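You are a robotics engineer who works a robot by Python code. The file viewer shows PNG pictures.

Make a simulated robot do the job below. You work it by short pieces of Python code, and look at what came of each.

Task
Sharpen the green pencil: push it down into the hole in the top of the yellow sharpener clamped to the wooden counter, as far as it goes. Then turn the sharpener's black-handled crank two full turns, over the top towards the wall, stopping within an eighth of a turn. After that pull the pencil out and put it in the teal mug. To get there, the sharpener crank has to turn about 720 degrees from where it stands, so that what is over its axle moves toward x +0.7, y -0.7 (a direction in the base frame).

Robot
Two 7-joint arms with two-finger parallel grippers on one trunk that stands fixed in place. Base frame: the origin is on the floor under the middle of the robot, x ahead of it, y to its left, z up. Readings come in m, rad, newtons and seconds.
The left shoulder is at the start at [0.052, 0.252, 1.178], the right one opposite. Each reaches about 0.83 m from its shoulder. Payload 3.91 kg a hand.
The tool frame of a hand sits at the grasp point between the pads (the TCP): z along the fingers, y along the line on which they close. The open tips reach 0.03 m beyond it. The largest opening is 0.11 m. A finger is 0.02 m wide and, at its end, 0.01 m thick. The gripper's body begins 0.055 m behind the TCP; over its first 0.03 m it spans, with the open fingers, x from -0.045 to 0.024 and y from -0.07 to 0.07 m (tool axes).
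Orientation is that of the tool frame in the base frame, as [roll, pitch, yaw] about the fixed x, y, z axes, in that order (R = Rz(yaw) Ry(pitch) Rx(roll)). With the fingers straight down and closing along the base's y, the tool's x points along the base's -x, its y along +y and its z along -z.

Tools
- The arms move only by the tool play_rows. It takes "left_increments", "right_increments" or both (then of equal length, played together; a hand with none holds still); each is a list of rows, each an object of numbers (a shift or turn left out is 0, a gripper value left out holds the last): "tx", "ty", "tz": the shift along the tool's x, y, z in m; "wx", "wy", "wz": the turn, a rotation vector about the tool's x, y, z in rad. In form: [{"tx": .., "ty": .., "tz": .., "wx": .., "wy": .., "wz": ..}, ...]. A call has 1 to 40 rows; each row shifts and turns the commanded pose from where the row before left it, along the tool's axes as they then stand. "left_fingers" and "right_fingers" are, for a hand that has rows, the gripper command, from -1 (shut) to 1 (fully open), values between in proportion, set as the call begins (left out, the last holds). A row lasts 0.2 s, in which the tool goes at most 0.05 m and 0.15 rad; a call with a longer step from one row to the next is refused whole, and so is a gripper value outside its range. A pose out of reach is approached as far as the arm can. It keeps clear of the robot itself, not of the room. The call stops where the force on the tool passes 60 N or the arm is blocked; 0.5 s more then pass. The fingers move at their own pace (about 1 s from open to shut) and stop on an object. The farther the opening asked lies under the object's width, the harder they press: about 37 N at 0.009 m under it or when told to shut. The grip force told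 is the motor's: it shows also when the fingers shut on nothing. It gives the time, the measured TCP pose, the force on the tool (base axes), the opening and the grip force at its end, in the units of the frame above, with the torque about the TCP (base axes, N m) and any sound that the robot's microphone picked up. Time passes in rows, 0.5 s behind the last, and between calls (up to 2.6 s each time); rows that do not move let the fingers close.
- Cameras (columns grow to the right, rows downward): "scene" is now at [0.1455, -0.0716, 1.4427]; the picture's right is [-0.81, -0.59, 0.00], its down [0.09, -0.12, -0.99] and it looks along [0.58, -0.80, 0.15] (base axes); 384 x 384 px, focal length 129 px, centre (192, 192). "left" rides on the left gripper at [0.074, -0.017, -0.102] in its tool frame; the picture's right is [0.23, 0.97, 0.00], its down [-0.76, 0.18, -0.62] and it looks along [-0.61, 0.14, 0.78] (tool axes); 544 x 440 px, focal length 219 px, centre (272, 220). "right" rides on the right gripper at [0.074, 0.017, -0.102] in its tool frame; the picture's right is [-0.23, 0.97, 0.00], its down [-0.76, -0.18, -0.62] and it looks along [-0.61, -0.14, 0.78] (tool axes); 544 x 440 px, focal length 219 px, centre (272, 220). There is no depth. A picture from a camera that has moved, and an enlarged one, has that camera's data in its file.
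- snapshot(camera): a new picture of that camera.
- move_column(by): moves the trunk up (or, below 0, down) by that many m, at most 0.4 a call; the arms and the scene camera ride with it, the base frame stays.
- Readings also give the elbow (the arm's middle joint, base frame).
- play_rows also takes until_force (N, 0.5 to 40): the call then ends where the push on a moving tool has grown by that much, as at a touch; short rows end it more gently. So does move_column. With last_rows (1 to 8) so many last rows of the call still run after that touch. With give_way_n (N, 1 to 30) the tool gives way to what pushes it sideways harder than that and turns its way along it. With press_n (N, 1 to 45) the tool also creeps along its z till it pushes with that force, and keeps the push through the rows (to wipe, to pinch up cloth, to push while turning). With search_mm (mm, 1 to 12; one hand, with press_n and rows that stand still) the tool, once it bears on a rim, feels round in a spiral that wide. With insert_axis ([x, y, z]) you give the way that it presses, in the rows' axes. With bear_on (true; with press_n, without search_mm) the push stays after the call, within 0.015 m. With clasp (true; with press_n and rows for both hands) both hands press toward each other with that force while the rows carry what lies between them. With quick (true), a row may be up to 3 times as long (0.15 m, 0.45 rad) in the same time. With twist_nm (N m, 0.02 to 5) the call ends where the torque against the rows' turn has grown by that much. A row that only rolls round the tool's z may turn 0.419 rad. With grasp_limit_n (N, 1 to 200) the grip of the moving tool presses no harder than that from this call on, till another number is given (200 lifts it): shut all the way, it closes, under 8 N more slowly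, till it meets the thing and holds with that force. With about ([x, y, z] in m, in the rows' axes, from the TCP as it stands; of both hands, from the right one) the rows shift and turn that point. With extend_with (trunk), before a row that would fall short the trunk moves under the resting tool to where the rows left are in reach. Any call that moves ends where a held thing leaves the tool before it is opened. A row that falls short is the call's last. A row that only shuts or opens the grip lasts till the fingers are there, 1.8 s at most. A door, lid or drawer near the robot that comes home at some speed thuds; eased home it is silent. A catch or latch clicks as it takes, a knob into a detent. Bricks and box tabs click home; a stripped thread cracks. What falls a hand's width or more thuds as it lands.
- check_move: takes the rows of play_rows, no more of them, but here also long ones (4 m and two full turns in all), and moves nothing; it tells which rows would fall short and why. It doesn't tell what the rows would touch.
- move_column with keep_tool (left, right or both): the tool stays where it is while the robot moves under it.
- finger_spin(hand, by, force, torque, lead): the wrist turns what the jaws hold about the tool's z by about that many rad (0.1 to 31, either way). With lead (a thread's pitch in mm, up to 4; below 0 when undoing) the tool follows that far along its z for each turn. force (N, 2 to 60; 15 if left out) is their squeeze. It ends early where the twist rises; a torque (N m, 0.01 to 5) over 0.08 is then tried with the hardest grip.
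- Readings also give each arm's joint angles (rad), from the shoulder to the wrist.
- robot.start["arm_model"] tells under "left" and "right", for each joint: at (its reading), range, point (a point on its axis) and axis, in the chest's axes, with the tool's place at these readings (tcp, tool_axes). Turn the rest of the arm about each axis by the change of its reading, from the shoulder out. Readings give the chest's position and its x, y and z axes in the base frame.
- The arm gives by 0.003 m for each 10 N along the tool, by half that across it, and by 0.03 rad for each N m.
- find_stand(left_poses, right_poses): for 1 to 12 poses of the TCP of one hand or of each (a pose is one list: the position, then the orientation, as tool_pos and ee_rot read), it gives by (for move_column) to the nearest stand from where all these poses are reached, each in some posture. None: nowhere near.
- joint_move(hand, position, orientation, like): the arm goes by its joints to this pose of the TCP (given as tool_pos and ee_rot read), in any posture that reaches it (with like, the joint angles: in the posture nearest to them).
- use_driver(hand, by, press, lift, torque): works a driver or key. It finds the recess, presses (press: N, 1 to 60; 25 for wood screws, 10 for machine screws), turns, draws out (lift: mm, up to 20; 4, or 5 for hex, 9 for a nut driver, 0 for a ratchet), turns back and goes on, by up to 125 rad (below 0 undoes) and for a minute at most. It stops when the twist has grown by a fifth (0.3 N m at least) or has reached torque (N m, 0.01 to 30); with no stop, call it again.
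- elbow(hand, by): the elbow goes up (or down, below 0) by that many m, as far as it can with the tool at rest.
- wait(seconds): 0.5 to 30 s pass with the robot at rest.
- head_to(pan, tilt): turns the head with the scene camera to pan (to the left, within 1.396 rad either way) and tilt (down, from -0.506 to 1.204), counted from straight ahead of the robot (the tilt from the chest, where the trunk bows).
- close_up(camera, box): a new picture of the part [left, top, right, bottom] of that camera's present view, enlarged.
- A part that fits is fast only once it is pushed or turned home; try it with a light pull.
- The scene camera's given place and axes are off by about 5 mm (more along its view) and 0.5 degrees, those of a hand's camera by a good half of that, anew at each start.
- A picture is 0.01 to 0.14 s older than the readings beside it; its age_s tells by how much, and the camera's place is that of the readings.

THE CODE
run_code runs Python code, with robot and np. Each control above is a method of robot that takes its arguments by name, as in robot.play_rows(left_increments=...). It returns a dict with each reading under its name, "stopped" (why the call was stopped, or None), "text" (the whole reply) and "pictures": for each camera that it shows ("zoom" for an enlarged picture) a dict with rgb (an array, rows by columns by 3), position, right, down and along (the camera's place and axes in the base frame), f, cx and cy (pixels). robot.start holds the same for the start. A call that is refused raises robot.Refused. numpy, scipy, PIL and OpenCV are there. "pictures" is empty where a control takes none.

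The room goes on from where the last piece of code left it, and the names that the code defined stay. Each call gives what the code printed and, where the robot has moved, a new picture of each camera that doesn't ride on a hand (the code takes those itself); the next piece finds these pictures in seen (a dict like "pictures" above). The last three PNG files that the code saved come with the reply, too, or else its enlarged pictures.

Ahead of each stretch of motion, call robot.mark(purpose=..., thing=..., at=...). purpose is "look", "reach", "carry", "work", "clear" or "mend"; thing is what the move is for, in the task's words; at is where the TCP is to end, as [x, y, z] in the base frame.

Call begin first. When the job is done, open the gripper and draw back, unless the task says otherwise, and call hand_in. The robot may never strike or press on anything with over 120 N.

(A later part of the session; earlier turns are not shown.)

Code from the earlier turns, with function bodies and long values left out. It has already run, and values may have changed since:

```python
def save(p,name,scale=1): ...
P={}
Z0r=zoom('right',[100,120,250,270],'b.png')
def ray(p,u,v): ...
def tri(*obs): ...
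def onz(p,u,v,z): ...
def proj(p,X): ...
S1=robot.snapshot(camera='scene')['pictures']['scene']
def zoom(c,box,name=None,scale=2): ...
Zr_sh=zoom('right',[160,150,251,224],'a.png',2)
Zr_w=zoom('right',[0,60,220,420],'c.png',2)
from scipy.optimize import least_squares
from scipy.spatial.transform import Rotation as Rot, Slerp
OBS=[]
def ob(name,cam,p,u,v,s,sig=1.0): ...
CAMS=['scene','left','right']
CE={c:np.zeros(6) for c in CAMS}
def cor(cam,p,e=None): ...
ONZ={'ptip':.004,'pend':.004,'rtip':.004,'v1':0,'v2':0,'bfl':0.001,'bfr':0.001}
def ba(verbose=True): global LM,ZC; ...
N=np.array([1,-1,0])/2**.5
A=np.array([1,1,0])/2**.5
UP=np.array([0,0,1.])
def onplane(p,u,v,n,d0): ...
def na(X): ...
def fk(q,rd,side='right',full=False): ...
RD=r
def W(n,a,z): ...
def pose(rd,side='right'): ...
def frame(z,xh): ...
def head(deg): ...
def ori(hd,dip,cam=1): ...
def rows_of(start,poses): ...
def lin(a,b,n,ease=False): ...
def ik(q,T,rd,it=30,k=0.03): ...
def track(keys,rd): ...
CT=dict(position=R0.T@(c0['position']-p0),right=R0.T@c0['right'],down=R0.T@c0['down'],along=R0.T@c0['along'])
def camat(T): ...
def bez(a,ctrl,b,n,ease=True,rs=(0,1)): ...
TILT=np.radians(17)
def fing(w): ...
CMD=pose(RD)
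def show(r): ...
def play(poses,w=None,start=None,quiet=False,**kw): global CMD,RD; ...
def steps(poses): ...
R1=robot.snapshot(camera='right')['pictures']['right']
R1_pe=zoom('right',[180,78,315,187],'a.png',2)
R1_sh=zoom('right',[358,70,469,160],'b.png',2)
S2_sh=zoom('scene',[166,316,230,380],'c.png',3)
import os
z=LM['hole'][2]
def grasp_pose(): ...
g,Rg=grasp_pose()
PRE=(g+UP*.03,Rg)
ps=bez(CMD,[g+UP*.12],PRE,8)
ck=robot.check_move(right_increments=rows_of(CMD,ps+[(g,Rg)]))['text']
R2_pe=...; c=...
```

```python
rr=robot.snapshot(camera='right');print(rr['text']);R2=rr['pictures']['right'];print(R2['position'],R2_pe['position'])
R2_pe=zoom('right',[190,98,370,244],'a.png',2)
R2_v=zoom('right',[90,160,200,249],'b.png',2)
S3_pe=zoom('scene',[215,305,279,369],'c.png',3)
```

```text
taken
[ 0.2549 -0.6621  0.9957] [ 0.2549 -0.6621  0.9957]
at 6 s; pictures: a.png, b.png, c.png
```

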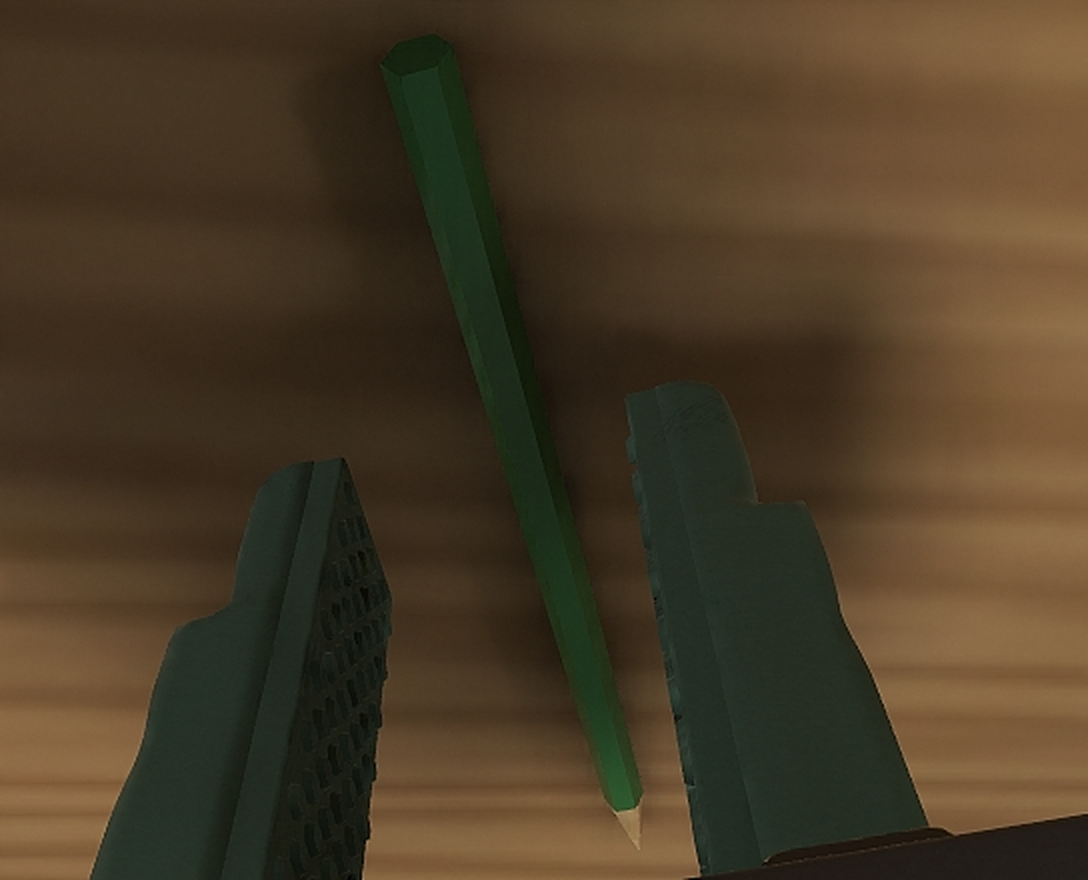

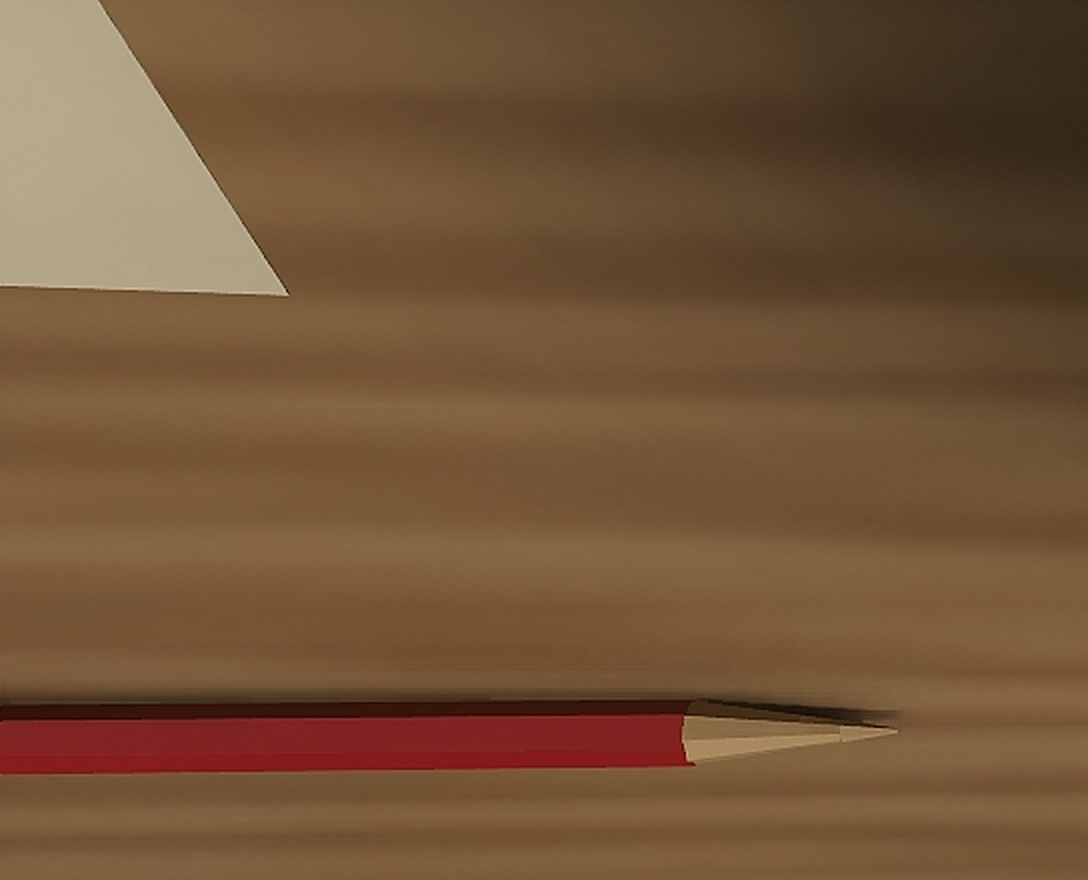

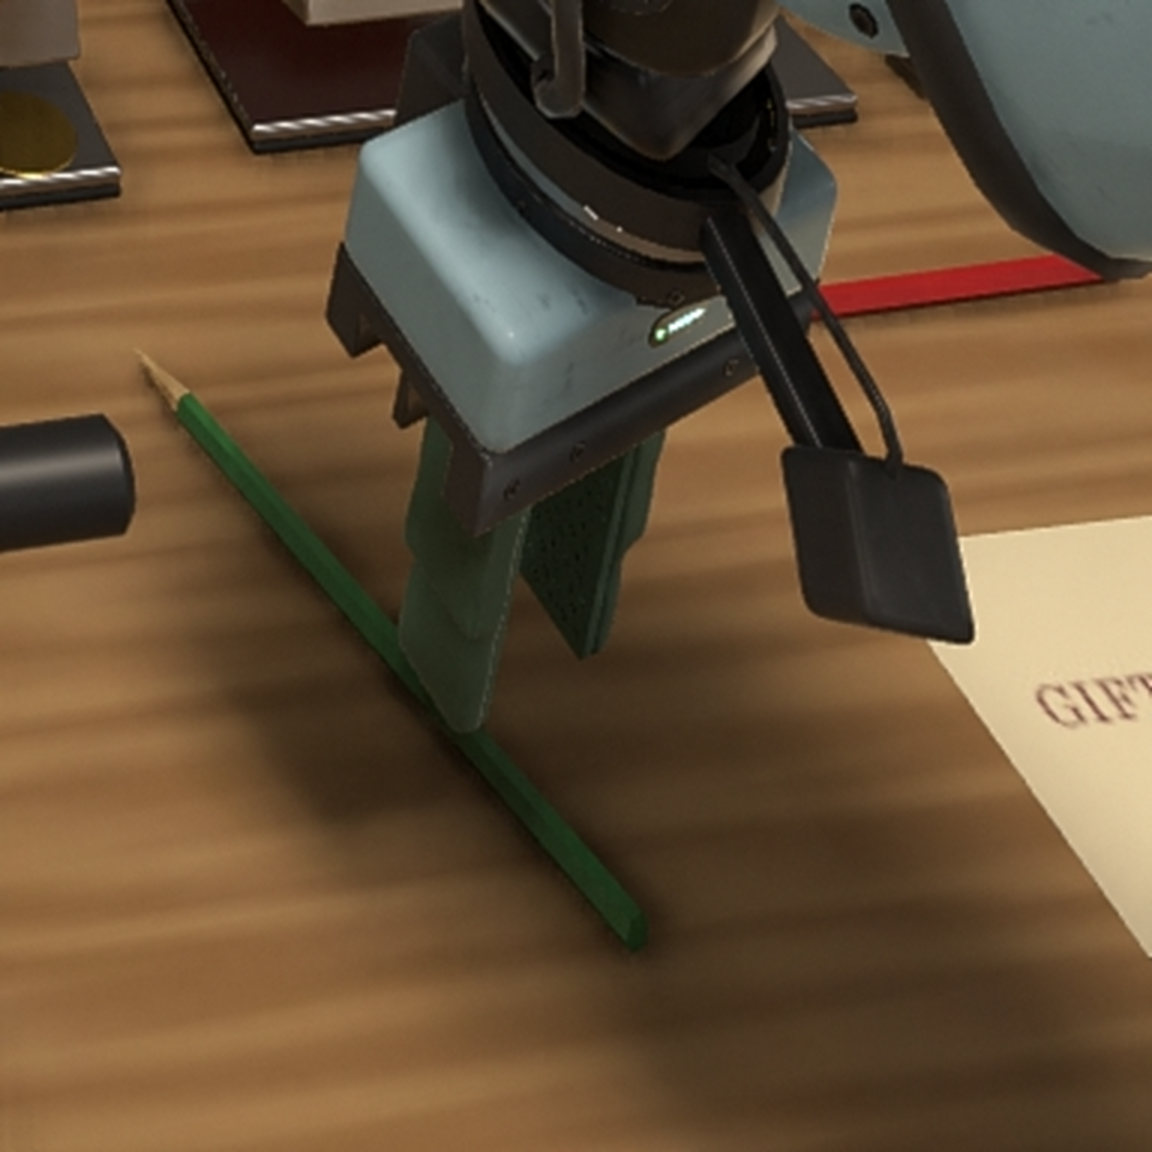

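```python
ob('pend','right',R2_pe,416,55,2);ob('ptip','right',R2_pe,640,852,2);ob('rtip','right',R2_v,901,731,2);ob('v1','right',R2_v,289,295,2);ob('v2','right',R2,42,74,2,.5)
ob('ptip','scene',S3_pe,136,347,3);ob('pend','scene',S3_pe,638,931,3)
def tool_of(p):
    M=np.column_stack([p['right'],p['down'],p['along']]);M0=np.column_stack([CT['right'],CT['down'],CT['along']])
    R=Rot.from_matrix(M@M0.T).as_matrix();return p['position']-R@CT['position'],R
print(tool_of(R2),pose(RD))
FO=[] # cam, picture, u, v, tool pose, side, width, xsign
def fo(cam,p,u,v,s,T,side,w,xs=1): FO.append((cam,p,u/s,v/s,T,side,w,xs))
T=tool_of(R2);fo('right',R2_pe,343,457,2,T,-1,.0298);fo('right',R2_pe,625,395,2,T,1,.0298);fo('right',R2_pe,391,600,2,T,-1,.0298,-1);fo('scene',S3_pe,581,659,3,T,-1,.0298)
T=tool_of(R1);fo('right',R1_pe,424,797,2,T,-1,.0498);fo('right',R1_pe,1039,665,2,T,1,.0498)
T=tool_of(Zr_sh);fo('right',Zr_sh,380,424,2,T,-1,.1098);fo('right',Zr_w,873,221,2,T,1,.1098)
ZFIX=None
def ba(verbose=True):
    global LM,ZC,FG
    names=sorted({o[0] for o in OBS if sum(q[0]==o[0] for q in OBS)>1})
    obs=[o for o in OBS if o[0] in names]
    X0=[tri(*[(o[2],o[3],o[4]) for o in obs if o[0]==n])[0] for n in names]
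    key=lambda c,p:(c,)+tuple(np.round(p['position'],3))
    views=sorted({key(o[1],o[2]) for o in obs}|{key(o[0],o[1]) for o in FO}); nv=len(views);B=22+6*nv
    def res(x):
        E={c:x[6*i:6*i+6] for i,c in enumerate(CAMS)};zc=x[18];F=x[19:22];V=x[22:B].reshape(-1,6);X=x[B:].reshape(-1,3);r=[]
        for o in obs:
            n,c,p,u,v,s=o
            r+=list((proj(cor(c,p,E[c]+V[views.index(key(c,p))]),X[names.index(n)])-[u,v])/s)
        for c,p,u,v,T,sd_,w,xs in FO:
            e=E[c]+(V[views.index(key(c,p))] if c!='right' else 0)
            r+=list((proj(cor(c,p,e),T[0]+T[1]@np.array([xs*F[0],sd_*(w/2+F[1]),F[2]]))-[u,v])/1.5)
        r+=list((F-[.01,0.0005,.029])/[.002,.001,.003])
        for c in CAMS:
            k=1 if c=='scene' else .6
            r+=list(E[c]/(k*np.array([.004,.004,.008,.007,.007,.007])))
        r+=list((V/np.array([.0003]*3+[.001]*3)).ravel())
        for n,h in ONZ.items():
            if n in names: r.append((X[names.index(n),2]-zc-h)/.0007)
        if ZFIX is not None: r.append(((ZFIX[0]+ZFIX[1]@np.array([F[0],0,F[2]]))[2]-zc)/.0007)
        return np.array(r)
    s=least_squares(res,np.r_[np.zeros(18),.87,.01,0,.03,np.zeros(6*nv),np.ravel(X0)],x_scale=.01)
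    cov=np.linalg.inv(s.jac.T@s.jac);sd=np.sqrt(np.diag(cov))
    for i,c in enumerate(CAMS): CE[c]=s.x[6*i:6*i+6]
    ZC=s.x[18];FG=s.x[19:22];LM=dict(zip(names,s.x[B:].reshape(-1,3)))
    if verbose:
        print('cost',s.cost,'counter z',ZC,sd[18],'finger',FG,sd[19:22]);print(CE)
        for i,n in enumerate(names): print(n,LM[n],na(LM[n]),sd[B+3*i:B+3+3*i],[round(float(np.linalg.norm(s.fun[2*j:2*j+2])),1) for j,o in enumerate(obs) if o[0]==n])
        print(np.round(s.fun[2*len(obs):2*len(obs)+2*len(FO)],1))
ba()
p,R=pose(RD)
for n in('pend','ptip'):print(R.T@(LM[n]-p))
print(grasp_pose())
```

```text
(array([ 0.3362, -0.7238,  0.9205]), array([[-0.8512,  0.4558,  0.2603],
       [ 0.4347,  0.8901, -0.1372],
       [-0.2942, -0.0036, -0.9557]])) (array([ 0.3365, -0.723 ,  0.9182]), array([[-0.8511,  0.4568,  0.2589],
       [ 0.4372,  0.8896, -0.1323],
       [-0.2907,  0.0006, -0.9568]]))
cost 17.670108572800835 counter z 0.8616299452277805 0.0018827101609418975 finger [0.0097 0.001  0.03  ] [0.0002 0.0002 0.0018]
{'scene': array([ 0.0015,  0.0008, -0.0125,  0.0075, -0.0028, -0.0083]), 'left': array([ 0.0001, -0.0001, -0.0013,  0.0039, -0.0011, -0.0024]), 'right': array([-0.0009,  0.0033, -0.0001, -0.0047, -0.0013, -0.002 ])}
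Mbl [ 0.4294 -0.4848  0.9238] [ 0.6465 -0.0391  0.9238] [0.0011 0.001  0.0022] [0.3, 0.2, 0.3, 0.1]
Mtl [ 0.4295 -0.4845  0.9317] [ 0.6463 -0.0389  0.9317] [0.0009 0.0006 0.0019] [0.6, 0.6, 1.0, 0.5, 0.9]
armtop [ 0.4063 -0.5636  0.9962] [ 0.6858 -0.1112  0.9962] [0.001  0.0007 0.0019] [0.1, 0.1]
bfl [ 0.4386 -0.4753  0.8625] [ 0.6462 -0.0259  0.8625] [0.0011 0.0009 0.002 ] [1.0, 0.7]
bfr [ 0.3905 -0.5244  0.8628] [ 0.6469 -0.0947  0.8628] [0.001  0.0008 0.002 ] [0.9, 0.2, 1.0]
hole [ 0.4425 -0.5281  0.9855] [ 0.6863 -0.0605  0.9855] [0.001  0.0006 0.0019] [0.1, 0.3]
hubout [ 0.4038 -0.5676  0.9449] [ 0.6869 -0.1158  0.9449] [0.0012 0.0007 0.0021] [0.3, 0.8]
kbr [ 0.3994 -0.5161  0.9231] [ 0.6473 -0.0825  0.9231] [0.001  0.001  0.0022] [0.8, 0.2, 0.9, 0.8]
knobout [ 0.3799 -0.5915  0.9953] [ 0.6869 -0.1496  0.9953] [0.001  0.0006 0.0019] [0.1, 0.1, 0.0]
mug [ 0.5393 -0.554   0.9555] [ 0.7731 -0.0104  0.9555] [0.0019 0.0012 0.0024] [0.7, 0.9, 0.1]
pend [ 0.3107 -0.7091  0.8653] [ 0.7211 -0.2817  0.8653] [0.0008 0.0007 0.0019] [0.3, 0.1, 0.7, 0.4, 0.2]
ptip [ 0.4639 -0.7871  0.8654] [ 0.8846 -0.2285  0.8654] [0.001  0.001  0.0019] [0.2, 0.8, 0.7, 0.1, 0.1, 0.4]
rtip [ 0.3583 -0.8714  0.8656] [ 0.8695 -0.3628  0.8656] [0.0009 0.0013 0.0019] [0.4, 1.5, 0.6, 0.2]
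v1 [ 0.2849 -0.8484  0.8619] [ 0.8014 -0.3985  0.8619] [0.0008 0.0013 0.002 ] [0.2, 0.6, 1.3, 0.5]
v2 [ 0.2133 -0.7712  0.8619] [ 0.6961 -0.3944  0.8619] [0.0007 0.0009 0.002 ] [1.5, 0.7, 0.5, 0.2]
[ 0.1 -0.   0.1  0.2  0.2  0.1 -0.3  0.2 -0.2  0.2 -0.2 -0.4  0.1  0.3
 -0.2 -0.4]
[0.0434 0.0006 0.0421]
[-0.1211  0.0012  0.092 ]
(array([ 0.3373, -0.7226,  0.8921]), array([[-0.8522,  0.4538,  0.2605],
       [ 0.434 ,  0.8911, -0.1327],
       [-0.2924, -0.    , -0.9563]]))
at 6 s; pictures: none, as the robot has not moved
```

```python
g,Rg=grasp_pose()
z0=CMD[0][2];dz=np.cumsum([.005,.005,.005,.004,.003,.002]+[.001]*8)
ps=[(np.array([g[0],g[1],z0-d]),Rg) for d in dz]
robot.mark(purpose="reach",thing="green pencil",at=[float(x) for x in g])
r=play(ps,w=.022,until_force=2.5)
def now():
    return tool_of(robot.snapshot(camera='right')['pictures']['right'])
print(now())
```

```text
stopped stopped in row 13 (right hand): the force on the tool changed by as much as was asked; the commanded pose now lies on the row's line, as far along as the tool got
time_s 9.0
right_tool_pos [0.3348, -0.7234, 0.8928]
right_ee_rot [3.141, 0.295, 2.667]
right_contact_force [-0.9, -0.2, 0.2]
right_wrist_torque [-0.03, -0.01, -0.01]
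right_grip_width 0.0222
right_grasp_force 0.0
right_joint angles [1.141, 1.77, -1.264, 1.482, -1.424, 0.794, -2.943]
right_elbow [0.0345, -0.5836, 1.2108]
right joints allow a turn about the tool's z of [5.934, 0.0]
chest position [0.0346, 0.0001, 1.1857]
stopped in row 13 (right hand) the force on the tool changed by as much as was asked; the commanded pose now lies on the row's line, as far along as the tool got
err [-0.0025 -0.0008  0.004 ] [ 0.0013  0.0013 -0.0034]
(array([ 0.3363, -0.722 ,  0.8936]), array([[-0.8512,  0.456 ,  0.26  ],
       [ 0.4347,  0.89  , -0.1377],
       [-0.2942, -0.0042, -0.9557]]))
at 9 s; pictures: scene
```

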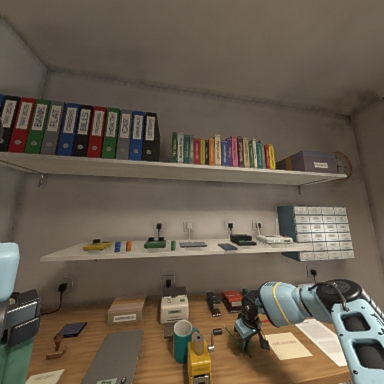

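```python
print(Rot.from_matrix(tool_of(R1)[1]).as_euler('xyz'),Rot.from_matrix(now()[1]).as_euler('xyz'))
CMD=now()
robot.mark(purpose="reach",thing="green pencil",at=[float(x) for x in CMD[0]])
r=play([CMD],w=0)
TG=now();print(TG)
R3_pe=zoom('right',[190,110,370,256],'a.png',2)
S4_pe=zoom('scene',[215,310,279,374],'c.png',3)
c=cor('right',R3_pe);print(2*proj(c,LM['pend']),2*proj(c,LM['ptip']))
c=cor('scene',S4_pe);print(3*proj(c,LM['pend']),3*proj(c,LM['ptip']))
```

```text
[-3.1268  0.2348  2.7716] [-3.1372  0.2986  2.6694]
stopped None
time_s 9.6
right_tool_pos [0.3358, -0.7226, 0.8913]
right_ee_rot [3.141, 0.295, 2.667]
right_contact_force [0.1, 0.6, 0.6]
right_mean force [0.18, -0.42, 0.17]
right_wrist_torque [0.0, 0.02, 0.02]
right_grip_width 0.006
right_grasp_force 37.5
right_joint angles [1.141, 1.766, -1.262, 1.477, -1.422, 0.796, -2.946]
right_elbow [0.0318, -0.5825, 1.2105]
right joints allow a turn about the tool's z of [5.934, 0.0]
chest position [0.0347, -0.0, 1.1857]
err [-0.0005 -0.0006 -0.0023] [ 0.0059  0.001  -0.001 ]
(array([ 0.3361, -0.7237,  0.8929]), array([[-0.8511,  0.4563,  0.2596],
       [ 0.4355,  0.8898, -0.1365],
       [-0.2933, -0.0031, -0.956 ]]))
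[428.7566 145.8602] [659.5581 902.4896]
[638.2261 840.2636] [135.183  256.2574]
at 10 s; pictures: scene, a.png, c.png
```

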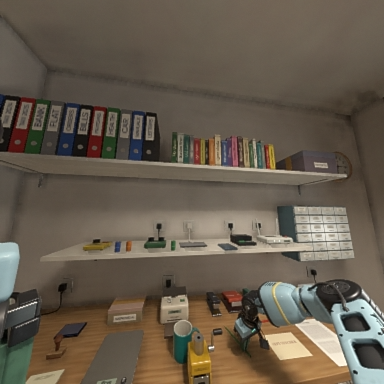

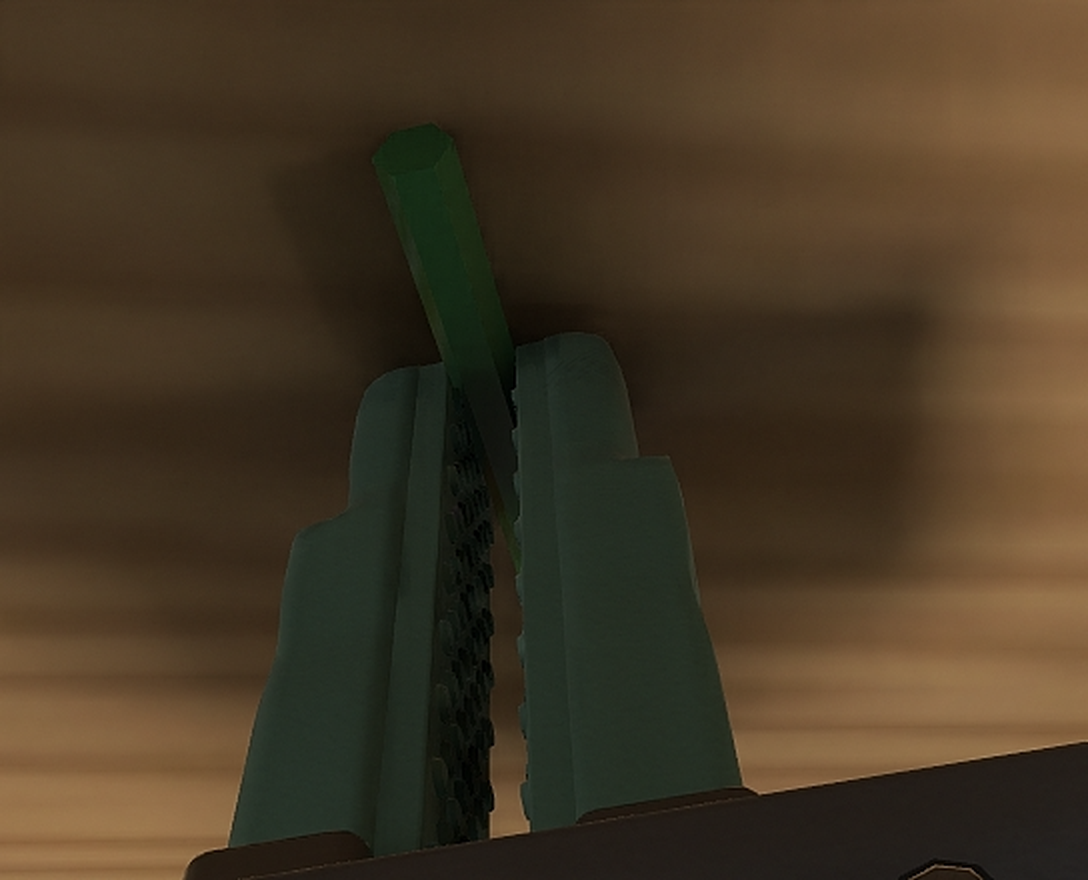

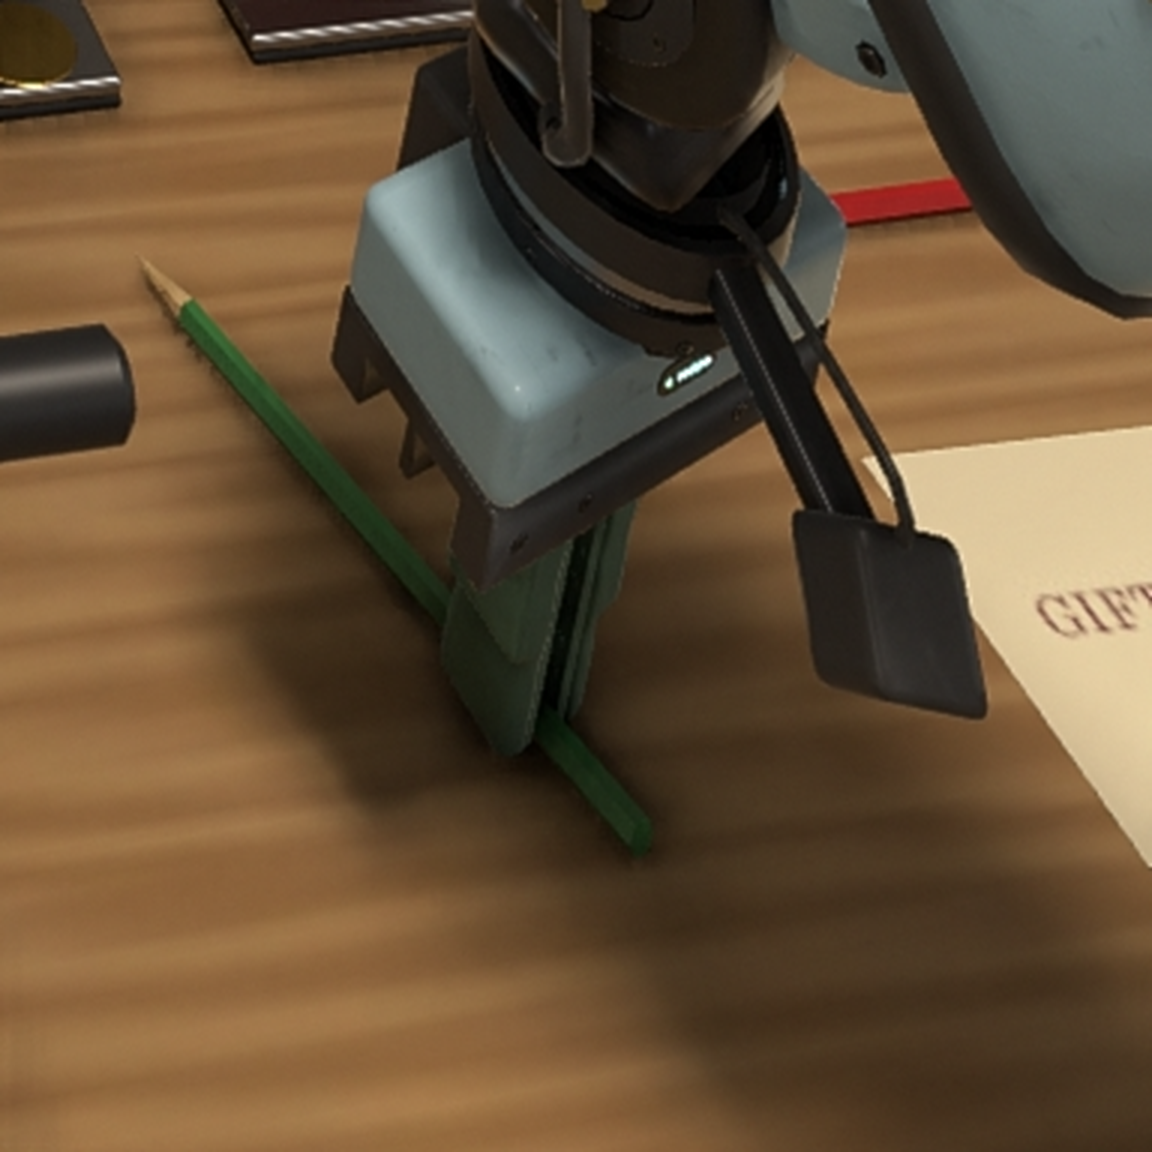

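```python
CMD=(np.array([0.3366,-0.7228,0.8930]),Rg)
TIPT=Rg.T@(LM['ptip']-CMD[0]);ENDT=Rg.T@(LM['pend']-CMD[0]);print(TIPT,ENDT)
TIPT[1]=0;ENDT[1]=0
Ri=ori(45,17);print(Ri@(TIPT-ENDT))
HOLE=LM['hole'].copy()
HOV=(HOLE+UP*.015-Ri@TIPT,Ri);print(HOV[0])
ps=bez(CMD,[CMD[0]+UP*.16,HOV[0]+UP*.07-A*.05],HOV,22,rs=(.12,.9));print(steps(ps))
q=RD['right_joint angles']
for p,R in ps:
    q,e=ik(q,(p,R),RD,10,0.003)
    print(np.round(na(p),3),'tip',np.round(na(p+R@TIPT),3),'cam',np.round(na(p+R@CT['position']),3),'wrist',np.round(na(p-R[:,2]*.19),3),np.round(q,2))
print(robot.check_move(right_increments=rows_of(CMD,ps+[(HOV[0]-UP*.09,Ri)]))['text'])
```

```text
[-0.1283  0.0005  0.0681] [0.0361 0.0005 0.0179]
[-0.0001 -0.0001 -0.1719]
[ 0.423  -0.5476  1.1431]
(np.float64(0.029487536899010257), np.float64(0.19925149680259152))
[ 0.749 -0.273  0.896] tip [ 0.885 -0.229  0.868] cam [ 0.648 -0.287  0.971] wrist [ 0.696 -0.29   1.078] [ 1.14  1.77 -1.26  1.48 -1.42  0.8  -2.95]
[ 0.749 -0.273  0.904] tip [ 0.885 -0.229  0.877] cam [ 0.648 -0.287  0.98 ] wrist [ 0.696 -0.29   1.086] [ 1.15  1.78 -1.24  1.49 -1.42  0.82 -2.95]
[ 0.749 -0.272  0.917] tip [ 0.884 -0.228  0.89 ] cam [ 0.648 -0.286  0.993] wrist [ 0.696 -0.289  1.099] [ 1.16  1.8  -1.22  1.5  -1.42  0.86 -2.95]
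[ 0.748 -0.27   0.935] tip [ 0.884 -0.229  0.904] cam [ 0.649 -0.283  1.012] wrist [ 0.699 -0.289  1.117] [ 1.17  1.81 -1.18  1.5  -1.39  0.92 -2.94]
[ 0.746 -0.267  0.956] tip [ 0.882 -0.231  0.92 ] cam [ 0.65  -0.278  1.038] wrist [ 0.705 -0.29   1.14 ] [ 1.19  1.82 -1.14  1.48 -1.34  1.02 -2.92]
[ 0.744 -0.261  0.979] tip [ 0.879 -0.233  0.936] cam [ 0.653 -0.27   1.067] wrist [ 0.714 -0.291  1.164] [ 1.21  1.81 -1.07  1.44 -1.29  1.14 -2.88]
[ 0.74  -0.253  1.005] tip [ 0.874 -0.233  0.951] cam [ 0.657 -0.26   1.1  ] wrist [ 0.723 -0.293  1.19 ] [ 1.23  1.79 -1.    1.39 -1.24  1.28 -2.8 ]
[ 0.736 -0.242  1.031] tip [ 0.865 -0.232  0.965] cam [ 0.661 -0.249  1.134] wrist [ 0.733 -0.295  1.214] [ 1.25  1.76 -0.92  1.33 -1.18  1.43 -2.7 ]
[ 0.73  -0.23   1.057] tip [ 0.852 -0.227  0.978] cam [ 0.667 -0.237  1.167] wrist [ 0.741 -0.298  1.234] [ 1.27  1.72 -0.84  1.27 -1.13  1.56 -2.56]
[ 0.724 -0.215  1.082] tip [ 0.835 -0.219  0.988] cam [ 0.674 -0.226  1.198] wrist [ 0.747 -0.3    1.25 ] [ 1.29  1.69 -0.77  1.22 -1.06  1.65 -2.4 ]
[ 0.718 -0.199  1.104] tip [ 0.815 -0.207  0.997] cam [ 0.681 -0.215  1.224] wrist [ 0.749 -0.303  1.261] [ 1.31  1.67 -0.74  1.2  -0.97  1.7  -2.22]
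[ 0.711 -0.183  1.124] tip [ 0.794 -0.192  1.004] cam [ 0.687 -0.206  1.246] wrist [ 0.747 -0.304  1.266] [ 1.32  1.67 -0.73  1.2  -0.85  1.69 -2.04]
[ 0.705 -0.166  1.139] tip [ 0.771 -0.173  1.01 ] cam [ 0.693 -0.198  1.261] wrist [ 0.742 -0.304  1.265] [ 1.32  1.7  -0.76  1.23 -0.71  1.62 -1.88]
[ 0.7  -0.15  1.15] tip [ 0.75  -0.153  1.014] cam [ 0.697 -0.191  1.27 ] wrist [ 0.733 -0.302  1.26 ] [ 1.32  1.74 -0.82  1.29 -0.57  1.52 -1.75]
[ 0.695 -0.136  1.157] tip [ 0.731 -0.132  1.016] cam [ 0.7   -0.186  1.273] wrist [ 0.723 -0.298  1.251] [ 1.32  1.78 -0.88  1.36 -0.43  1.4  -1.65]
[ 0.692 -0.123  1.16 ] tip [ 0.714 -0.112  1.017] cam [ 0.702 -0.182  1.272] wrist [ 0.711 -0.294  1.24 ] [ 1.33  1.82 -0.94  1.43 -0.32  1.28 -1.58]
[ 0.689 -0.112  1.159] tip [ 0.702 -0.094  1.016] cam [ 0.703 -0.178  1.267] wrist [ 0.701 -0.288  1.229] [ 1.34  1.85 -1.    1.5  -0.23  1.18 -1.54]
[ 0.688 -0.103  1.156] tip [ 0.693 -0.08   1.013] cam [ 0.704 -0.174  1.26 ] wrist [ 0.693 -0.283  1.218] [ 1.35  1.87 -1.04  1.55 -0.17  1.1  -1.52]
[ 0.687 -0.096  1.152] tip [ 0.688 -0.07   1.009] cam [ 0.704 -0.171  1.253] wrist [ 0.688 -0.278  1.209] [ 1.35  1.87 -1.07  1.58 -0.13  1.04 -1.51]
[ 0.686 -0.092  1.148] tip [ 0.686 -0.064  1.005] cam [ 0.704 -0.167  1.248] wrist [ 0.686 -0.273  1.203] [ 1.35  1.87 -1.09  1.6  -0.12  1.02 -1.51]
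[ 0.686 -0.089  1.144] tip [ 0.686 -0.061  1.002] cam [ 0.704 -0.164  1.245] wrist [ 0.686 -0.271  1.2  ] [ 1.35  1.86 -1.09  1.6  -0.11  1.01 -1.52]
[ 0.686 -0.088  1.143] tip [ 0.686 -0.061  1.   ] cam [ 0.704 -0.164  1.243] wrist [ 0.686 -0.27   1.199] [ 1.35  1.86 -1.09  1.6  -0.11  1.   -1.52]
every row is in reach
at 10 s; pictures: scene
```

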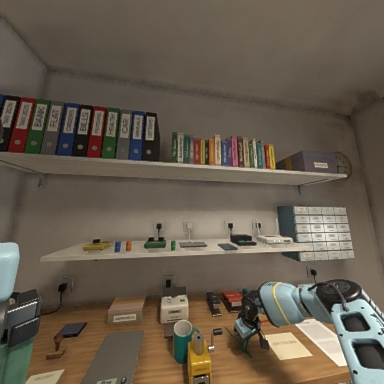

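```python
def nz_ray(p,u,v):
    o,d=ray(p,u,v);return np.array([o@N,o[2]]),np.array([d@N,d[2]])
def isect(a,b):
    t=np.linalg.solve(np.column_stack([a[1],-b[1]]),b[0]-a[0]);return a[0]+a[1]*t[0]
pr=cor('right',P['right']);s1=cor('scene',S1)
print('shelf front bottom',isect(nz_ray(pr,0,657/2),nz_ray(s1,130/3,787/3)),isect(nz_ray(pr,55,675/2),nz_ray(s1,555/3,770/3)))
print('shelf front top',isect(nz_ray(pr,0,697/2),nz_ray(s1,122/3,773/3)))
HOV=(HOLE+UP*.018-Ri@TIPT,Ri)
ps=bez(CMD,[CMD[0]+UP*.13,W(.60,-.24,1.16),HOV[0]+UP*.07-A*.01],HOV,28,rs=(.08,.95));print(steps(ps))
q=RD['right_joint angles']
for p,R in ps:
    q,e=ik(q,(p,R),RD,10,0.003)
    print(np.round(na(p),3),'tip',np.round(na(p+R@TIPT),3),'cam',np.round(na(p+R@CT['position']),3),'wrist',np.round(na(p-R[:,2]*.19),3),np.round(q,2))
print(robot.check_move(right_increments=rows_of(CMD,ps+[(HOV[0]-UP*.09,Ri)]))['text'])
```

```text
shelf front bottom [0.1182 1.4471] [-0.6805  1.6985]
shelf front top [0.581  1.3148]
(np.float64(0.02596376829802084), np.float64(0.14058338820622984))
[ 0.749 -0.273  0.895] tip [ 0.885 -0.229  0.867] cam [ 0.648 -0.287  0.97 ] wrist [ 0.696 -0.29   1.077] [ 1.14  1.77 -1.26  1.48 -1.42  0.8  -2.95]
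[ 0.749 -0.273  0.901] tip [ 0.885 -0.229  0.873] cam [ 0.648 -0.287  0.976] wrist [ 0.696 -0.29   1.082] [ 1.15  1.78 -1.25  1.49 -1.42  0.81 -2.95]
[ 0.748 -0.273  0.91 ] tip [ 0.884 -0.229  0.882] cam [ 0.648 -0.287  0.986] wrist [ 0.696 -0.29   1.092] [ 1.15  1.79 -1.23  1.5  -1.41  0.84 -2.95]
[ 0.747 -0.272  0.922] tip [ 0.883 -0.231  0.892] cam [ 0.647 -0.286  0.999] wrist [ 0.697 -0.291  1.104] [ 1.16  1.8  -1.21  1.5  -1.39  0.88 -2.94]
[ 0.744 -0.272  0.937] tip [ 0.88  -0.233  0.904] cam [ 0.646 -0.284  1.017] wrist [ 0.699 -0.293  1.12 ] [ 1.18  1.82 -1.19  1.5  -1.36  0.94 -2.94]
[ 0.739 -0.27   0.954] tip [ 0.875 -0.236  0.917] cam [ 0.644 -0.281  1.038] wrist [ 0.701 -0.295  1.139] [ 1.19  1.83 -1.15  1.49 -1.31  1.01 -2.92]
[ 0.733 -0.267  0.974] tip [ 0.868 -0.239  0.931] cam [ 0.642 -0.276  1.062] wrist [ 0.703 -0.298  1.159] [ 1.21  1.85 -1.11  1.49 -1.26  1.1  -2.88]
[ 0.725 -0.263  0.995] tip [ 0.859 -0.241  0.945] cam [ 0.639 -0.271  1.088] wrist [ 0.704 -0.3    1.18 ] [ 1.22  1.86 -1.07  1.48 -1.21  1.19 -2.83]
[ 0.716 -0.258  1.017] tip [ 0.848 -0.242  0.959] cam [ 0.636 -0.265  1.115] wrist [ 0.705 -0.303  1.201] [ 1.23  1.87 -1.03  1.47 -1.15  1.28 -2.77]
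[ 0.706 -0.251  1.04 ] tip [ 0.834 -0.241  0.972] cam [ 0.633 -0.258  1.143] wrist [ 0.705 -0.305  1.222] [ 1.24  1.88 -0.98  1.46 -1.09  1.37 -2.68]
[ 0.696 -0.242  1.062] tip [ 0.82  -0.238  0.985] cam [ 0.631 -0.249  1.171] wrist [ 0.705 -0.307  1.241] [ 1.25  1.88 -0.93  1.44 -1.02  1.45 -2.58]
[ 0.687 -0.231  1.084] tip [ 0.804 -0.233  0.997] cam [ 0.631 -0.24   1.197] wrist [ 0.704 -0.308  1.257] [ 1.26  1.88 -0.89  1.43 -0.95  1.51 -2.47]
[ 0.68  -0.219  1.104] tip [ 0.788 -0.224  1.007] cam [ 0.632 -0.231  1.221] wrist [ 0.704 -0.308  1.27 ] [ 1.26  1.88 -0.85  1.42 -0.88  1.56 -2.35]
[ 0.674 -0.205  1.122] tip [ 0.772 -0.213  1.016] cam [ 0.635 -0.221  1.242] wrist [ 0.704 -0.307  1.28 ] [ 1.27  1.87 -0.82  1.41 -0.8   1.59 -2.22]
[ 0.67  -0.191  1.138] tip [ 0.758 -0.2    1.023] cam [ 0.641 -0.211  1.26 ] wrist [ 0.704 -0.305  1.286] [ 1.27  1.86 -0.8   1.41 -0.73  1.59 -2.09]
[ 0.668 -0.175  1.151] tip [ 0.745 -0.184  1.028] cam [ 0.647 -0.201  1.274] wrist [ 0.704 -0.302  1.288] [ 1.27  1.86 -0.79  1.41 -0.65  1.57 -1.96]
[ 0.668 -0.16   1.161] tip [ 0.733 -0.167  1.032] cam [ 0.655 -0.192  1.283] wrist [ 0.704 -0.298  1.287] [ 1.28  1.85 -0.79  1.42 -0.58  1.53 -1.85]
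[ 0.669 -0.145  1.168] tip [ 0.723 -0.149  1.033] cam [ 0.664 -0.184  1.289] wrist [ 0.703 -0.294  1.282] [ 1.28  1.85 -0.8   1.44 -0.51  1.47 -1.75]
[ 0.672 -0.132  1.172] tip [ 0.715 -0.132  1.033] cam [ 0.673 -0.177  1.291] wrist [ 0.702 -0.289  1.275] [ 1.29  1.85 -0.82  1.46 -0.44  1.4  -1.67]
[ 0.675 -0.12   1.173] tip [ 0.708 -0.115  1.032] cam [ 0.681 -0.172  1.289] wrist [ 0.701 -0.284  1.265] [ 1.29  1.85 -0.85  1.48 -0.38  1.32 -1.6 ]
[ 0.678 -0.11   1.172] tip [ 0.702 -0.1    1.029] cam [ 0.688 -0.168  1.284] wrist [ 0.699 -0.28   1.254] [ 1.3   1.85 -0.89  1.5  -0.32  1.25 -1.56]
[ 0.681 -0.102  1.169] tip [ 0.698 -0.088  1.025] cam [ 0.694 -0.165  1.278] wrist [ 0.696 -0.277  1.243] [ 1.3   1.86 -0.93  1.53 -0.26  1.18 -1.53]
[ 0.683 -0.097  1.164] tip [ 0.694 -0.077  1.021] cam [ 0.698 -0.164  1.271] wrist [ 0.693 -0.274  1.232] [ 1.31  1.86 -0.97  1.55 -0.21  1.12 -1.51]
[ 0.685 -0.093  1.159] tip [ 0.69  -0.07   1.016] cam [ 0.701 -0.164  1.263] wrist [ 0.691 -0.272  1.221] [ 1.31  1.87 -1.    1.57 -0.17  1.07 -1.5 ]
[ 0.686 -0.09   1.154] tip [ 0.688 -0.064  1.011] cam [ 0.703 -0.164  1.256] wrist [ 0.688 -0.271  1.212] [ 1.32  1.87 -1.03  1.59 -0.13  1.03 -1.51]
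[ 0.686 -0.089  1.15 ] tip [ 0.687 -0.062  1.007] cam [ 0.704 -0.164  1.251] wrist [ 0.687 -0.27   1.206] [ 1.32  1.87 -1.06  1.6  -0.11  1.01 -1.51]
[ 0.686 -0.088  1.147] tip [ 0.686 -0.061  1.005] cam [ 0.704 -0.164  1.247] wrist [ 0.686 -0.27   1.203] [ 1.32  1.87 -1.06  1.6  -0.1   1.01 -1.52]
[ 0.686 -0.088  1.146] tip [ 0.686 -0.061  1.003] cam [ 0.704 -0.164  1.246] wrist [ 0.686 -0.27   1.202] [ 1.32  1.87 -1.07  1.6  -0.1   1.01 -1.52]
every row is in reach
at 10 s; pictures: scene
```

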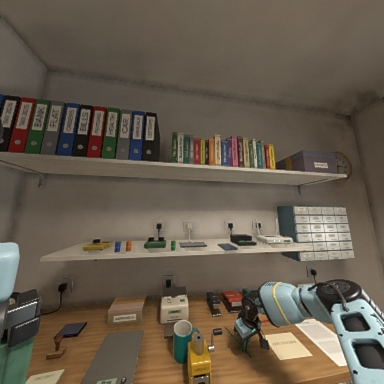

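```python
wall=[onz(cor('right',R1),0/2,468/2,ZC)@N,onz(cor('right',R1),330/2,492/2,ZC)@N,onz(s1,130/3,940/3,ZC)@N,onz(s1,890/3,860/3,ZC)@N];print(wall)
b=onplane(s1,230/3,727/3,N,np.median(wall));sf=[na(onz(s1,u/3,v/3,b[2])) for u,v in[(122,773),(560,757)]];print(b,sf)
if min(s[0] for s in sf)>0.79:
    robot.mark(purpose="carry",thing="green pencil",at=[float(x) for x in HOV[0]])
    r=play(ps)
    print(now())
    R4=robot.snapshot(camera='right')['pictures']['right'];save(R4,'a.png',2)
    R4_pe=zoom('right',[190,110,370,256],'b.png',2)
    S5=zoom('scene',[165,280,235,350],'c.png',3)
    c=cor('scene',S5);print(3*proj(c,CMD[0]+CMD[1]@ENDT),3*proj(c,CMD[0]+CMD[1]@TIPT),3*proj(c,HOLE))
```

```text
[np.float64(1.1465431512437654), np.float64(1.155977867990072), np.float64(1.1080295606000452), np.float64(1.145637879976031)]
[ 1.2852 -0.3357  1.2415] [array([0.8383, 0.6141, 1.2415]), array([ 0.8369, -0.029 ,  1.2415])]
stopped None
time_s 15.4
right_tool_pos [0.423, -0.5487, 1.1439]
right_ee_rot [3.131, -1.276, 0.795]
right_contact_force [-0.4, -0.5, -0.9]
right_wrist_torque [0.0, -0.01, 0.01]
right_grip_width 0.0061
right_grasp_force 36.4
right_joint angles [1.302, 1.871, -1.054, 1.6, -0.087, 1.005, -1.539]
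right_elbow [0.0049, -0.5792, 1.2316]
right joints allow a turn about the tool's z of [5.411, -1.571]
chest position [0.0348, -0.0, 1.1853]
err [-0.     -0.0011 -0.0022] [-0.0008 -0.0035 -0.0005]
(array([ 0.4232, -0.5494,  1.1447]), array([[ 0.1996,  0.7084,  0.677 ],
       [ 0.2092, -0.7058,  0.6769],
       [ 0.9573,  0.0065, -0.2891]]))
[556.3603  15.3375] [556.8925 852.3628] [556.8925 945.6544]
at 15 s; pictures: scene, a.png, b.png, c.png
```

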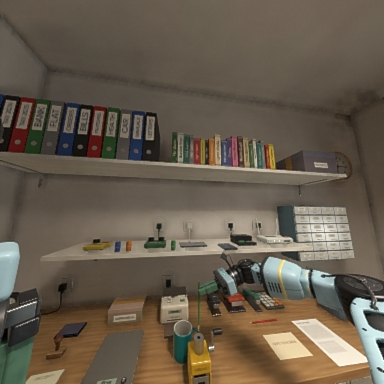

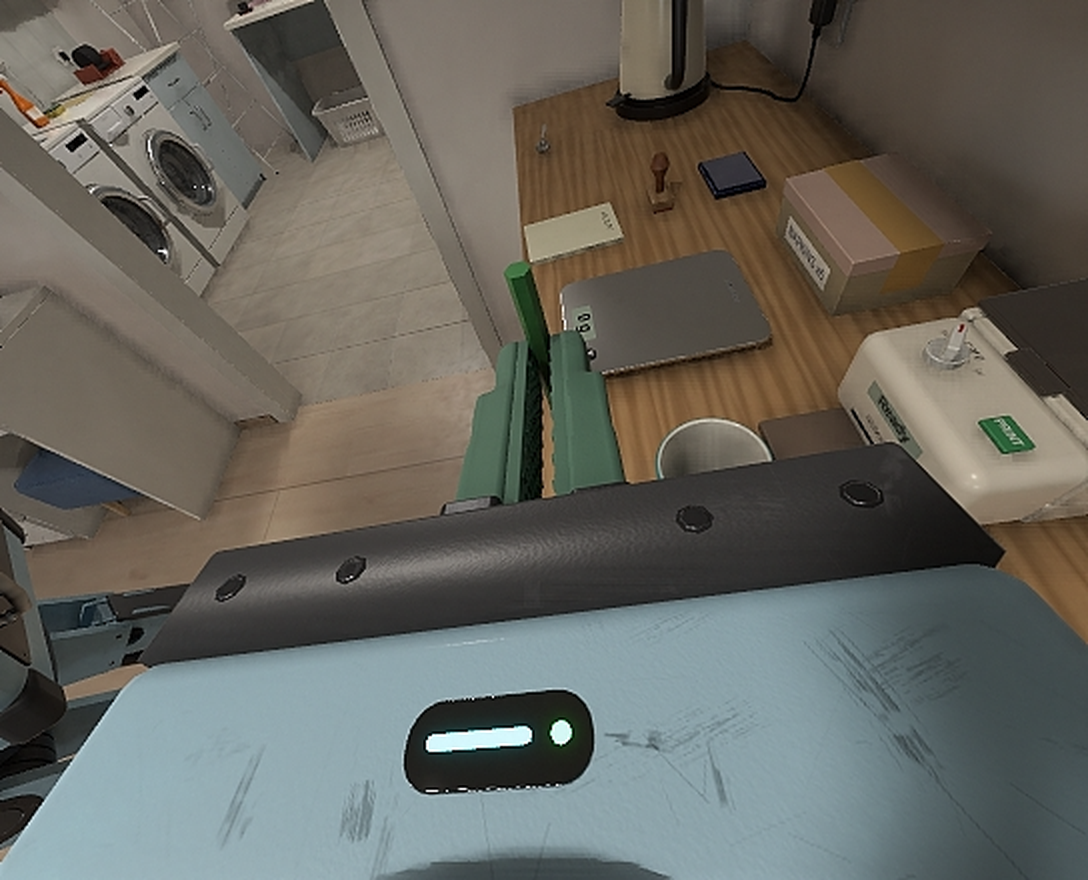

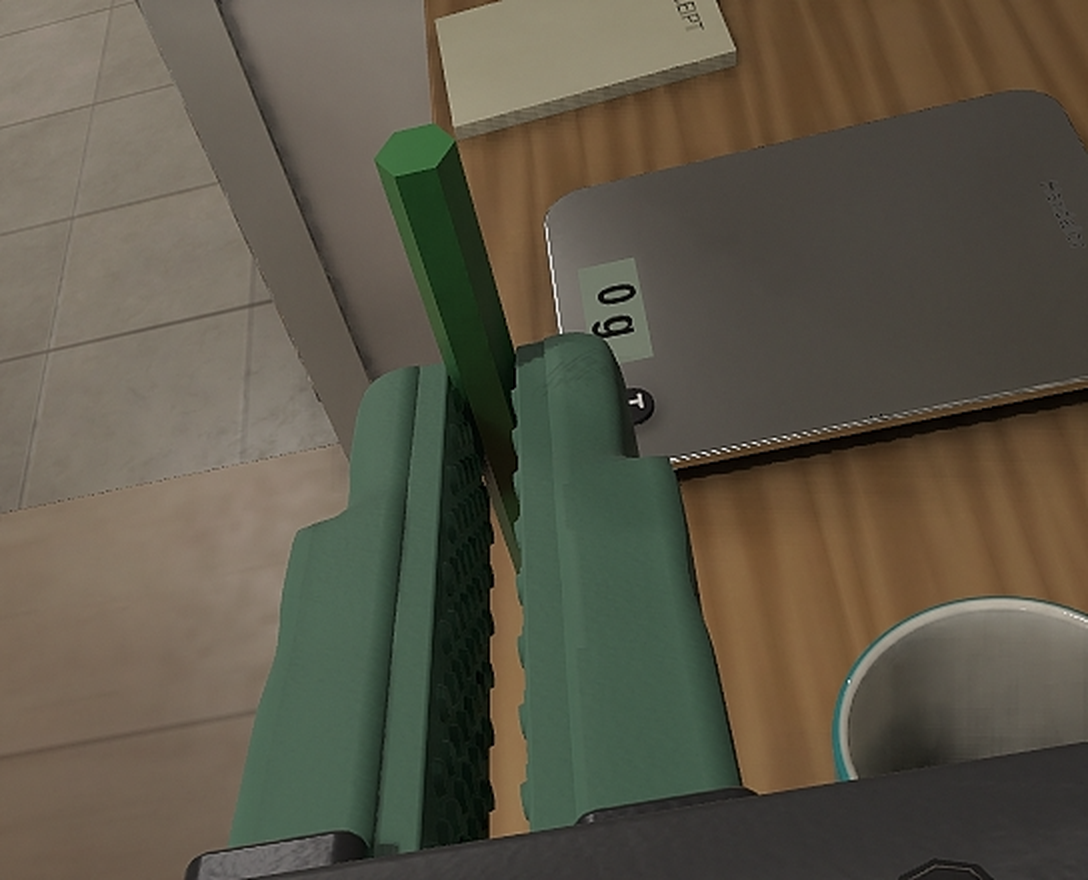

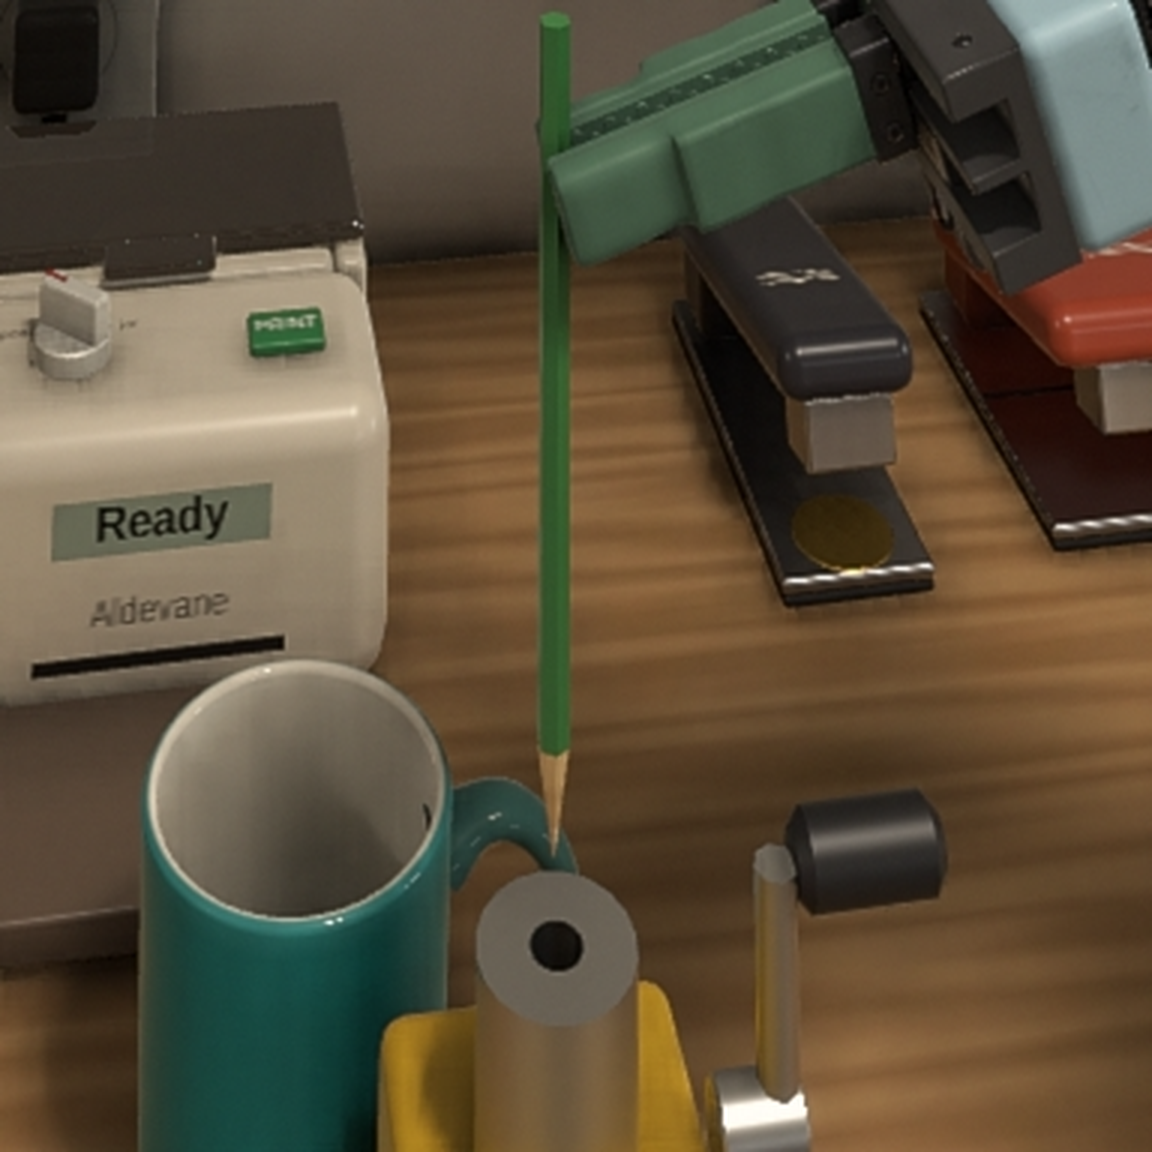

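```python
dz=np.cumsum([.004]+[.005]*8+[.002]*29)
ps=[(HOV[0]-UP*d,Ri) for d in dz]
robot.mark(purpose="work",thing="green pencil into the hole of the yellow sharpener",at=[float(x) for x in HOV[0]-UP*.075])
r=play(ps,until_force=4)
T=now();print(T,'depth',HOLE[2]-(T[0]+T[1]@TIPT)[2])
R5_pe=zoom('right',[190,110,370,256],'b.png',2)
S6=zoom('scene',[165,300,235,370],'c.png',3)
c=cor('scene',S6);print(3*proj(c,T[0]+T[1]@ENDT),3*proj(c,HOLE))
```

```text
stopped stopped in row 20 (right hand): the force on the tool changed by as much as was asked; the commanded pose now lies on the row's line, as far along as the tool got
time_s 19.9
right_tool_pos [0.4228, -0.5485, 1.0835]
right_ee_rot [3.128, -1.276, 0.799]
right_contact_force [0.7, -0.2, 0.6]
right_wrist_torque [0.02, -0.02, -0.01]
right_grip_width 0.0061
right_grasp_force 36.8
right_joint angles [1.304, 1.833, -1.213, 1.597, -0.005, 0.969, -1.726]
right_elbow [0.013, -0.5792, 1.2213]
right joints allow a turn about the tool's z of [5.411, -1.396]
chest position [0.0347, 0.0002, 1.1853]
stopped in row 20 (right hand) the force on the tool changed by as much as was asked; the commanded pose now lies on the row's line, as far along as the tool got
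err [-0.0002 -0.0009  0.0394] [-0.0014 -0.0042  0.0006]
(array([ 0.4224, -0.5483,  1.0846]), array([[ 0.2006,  0.709 ,  0.676 ],
       [ 0.2093, -0.7051,  0.6775],
       [ 0.957 ,  0.0056, -0.2899]])) depth 0.04345300871525026
[561.0938 -25.4013] [557.0238 616.3155]
at 20 s; pictures: scene, b.png, c.png
```

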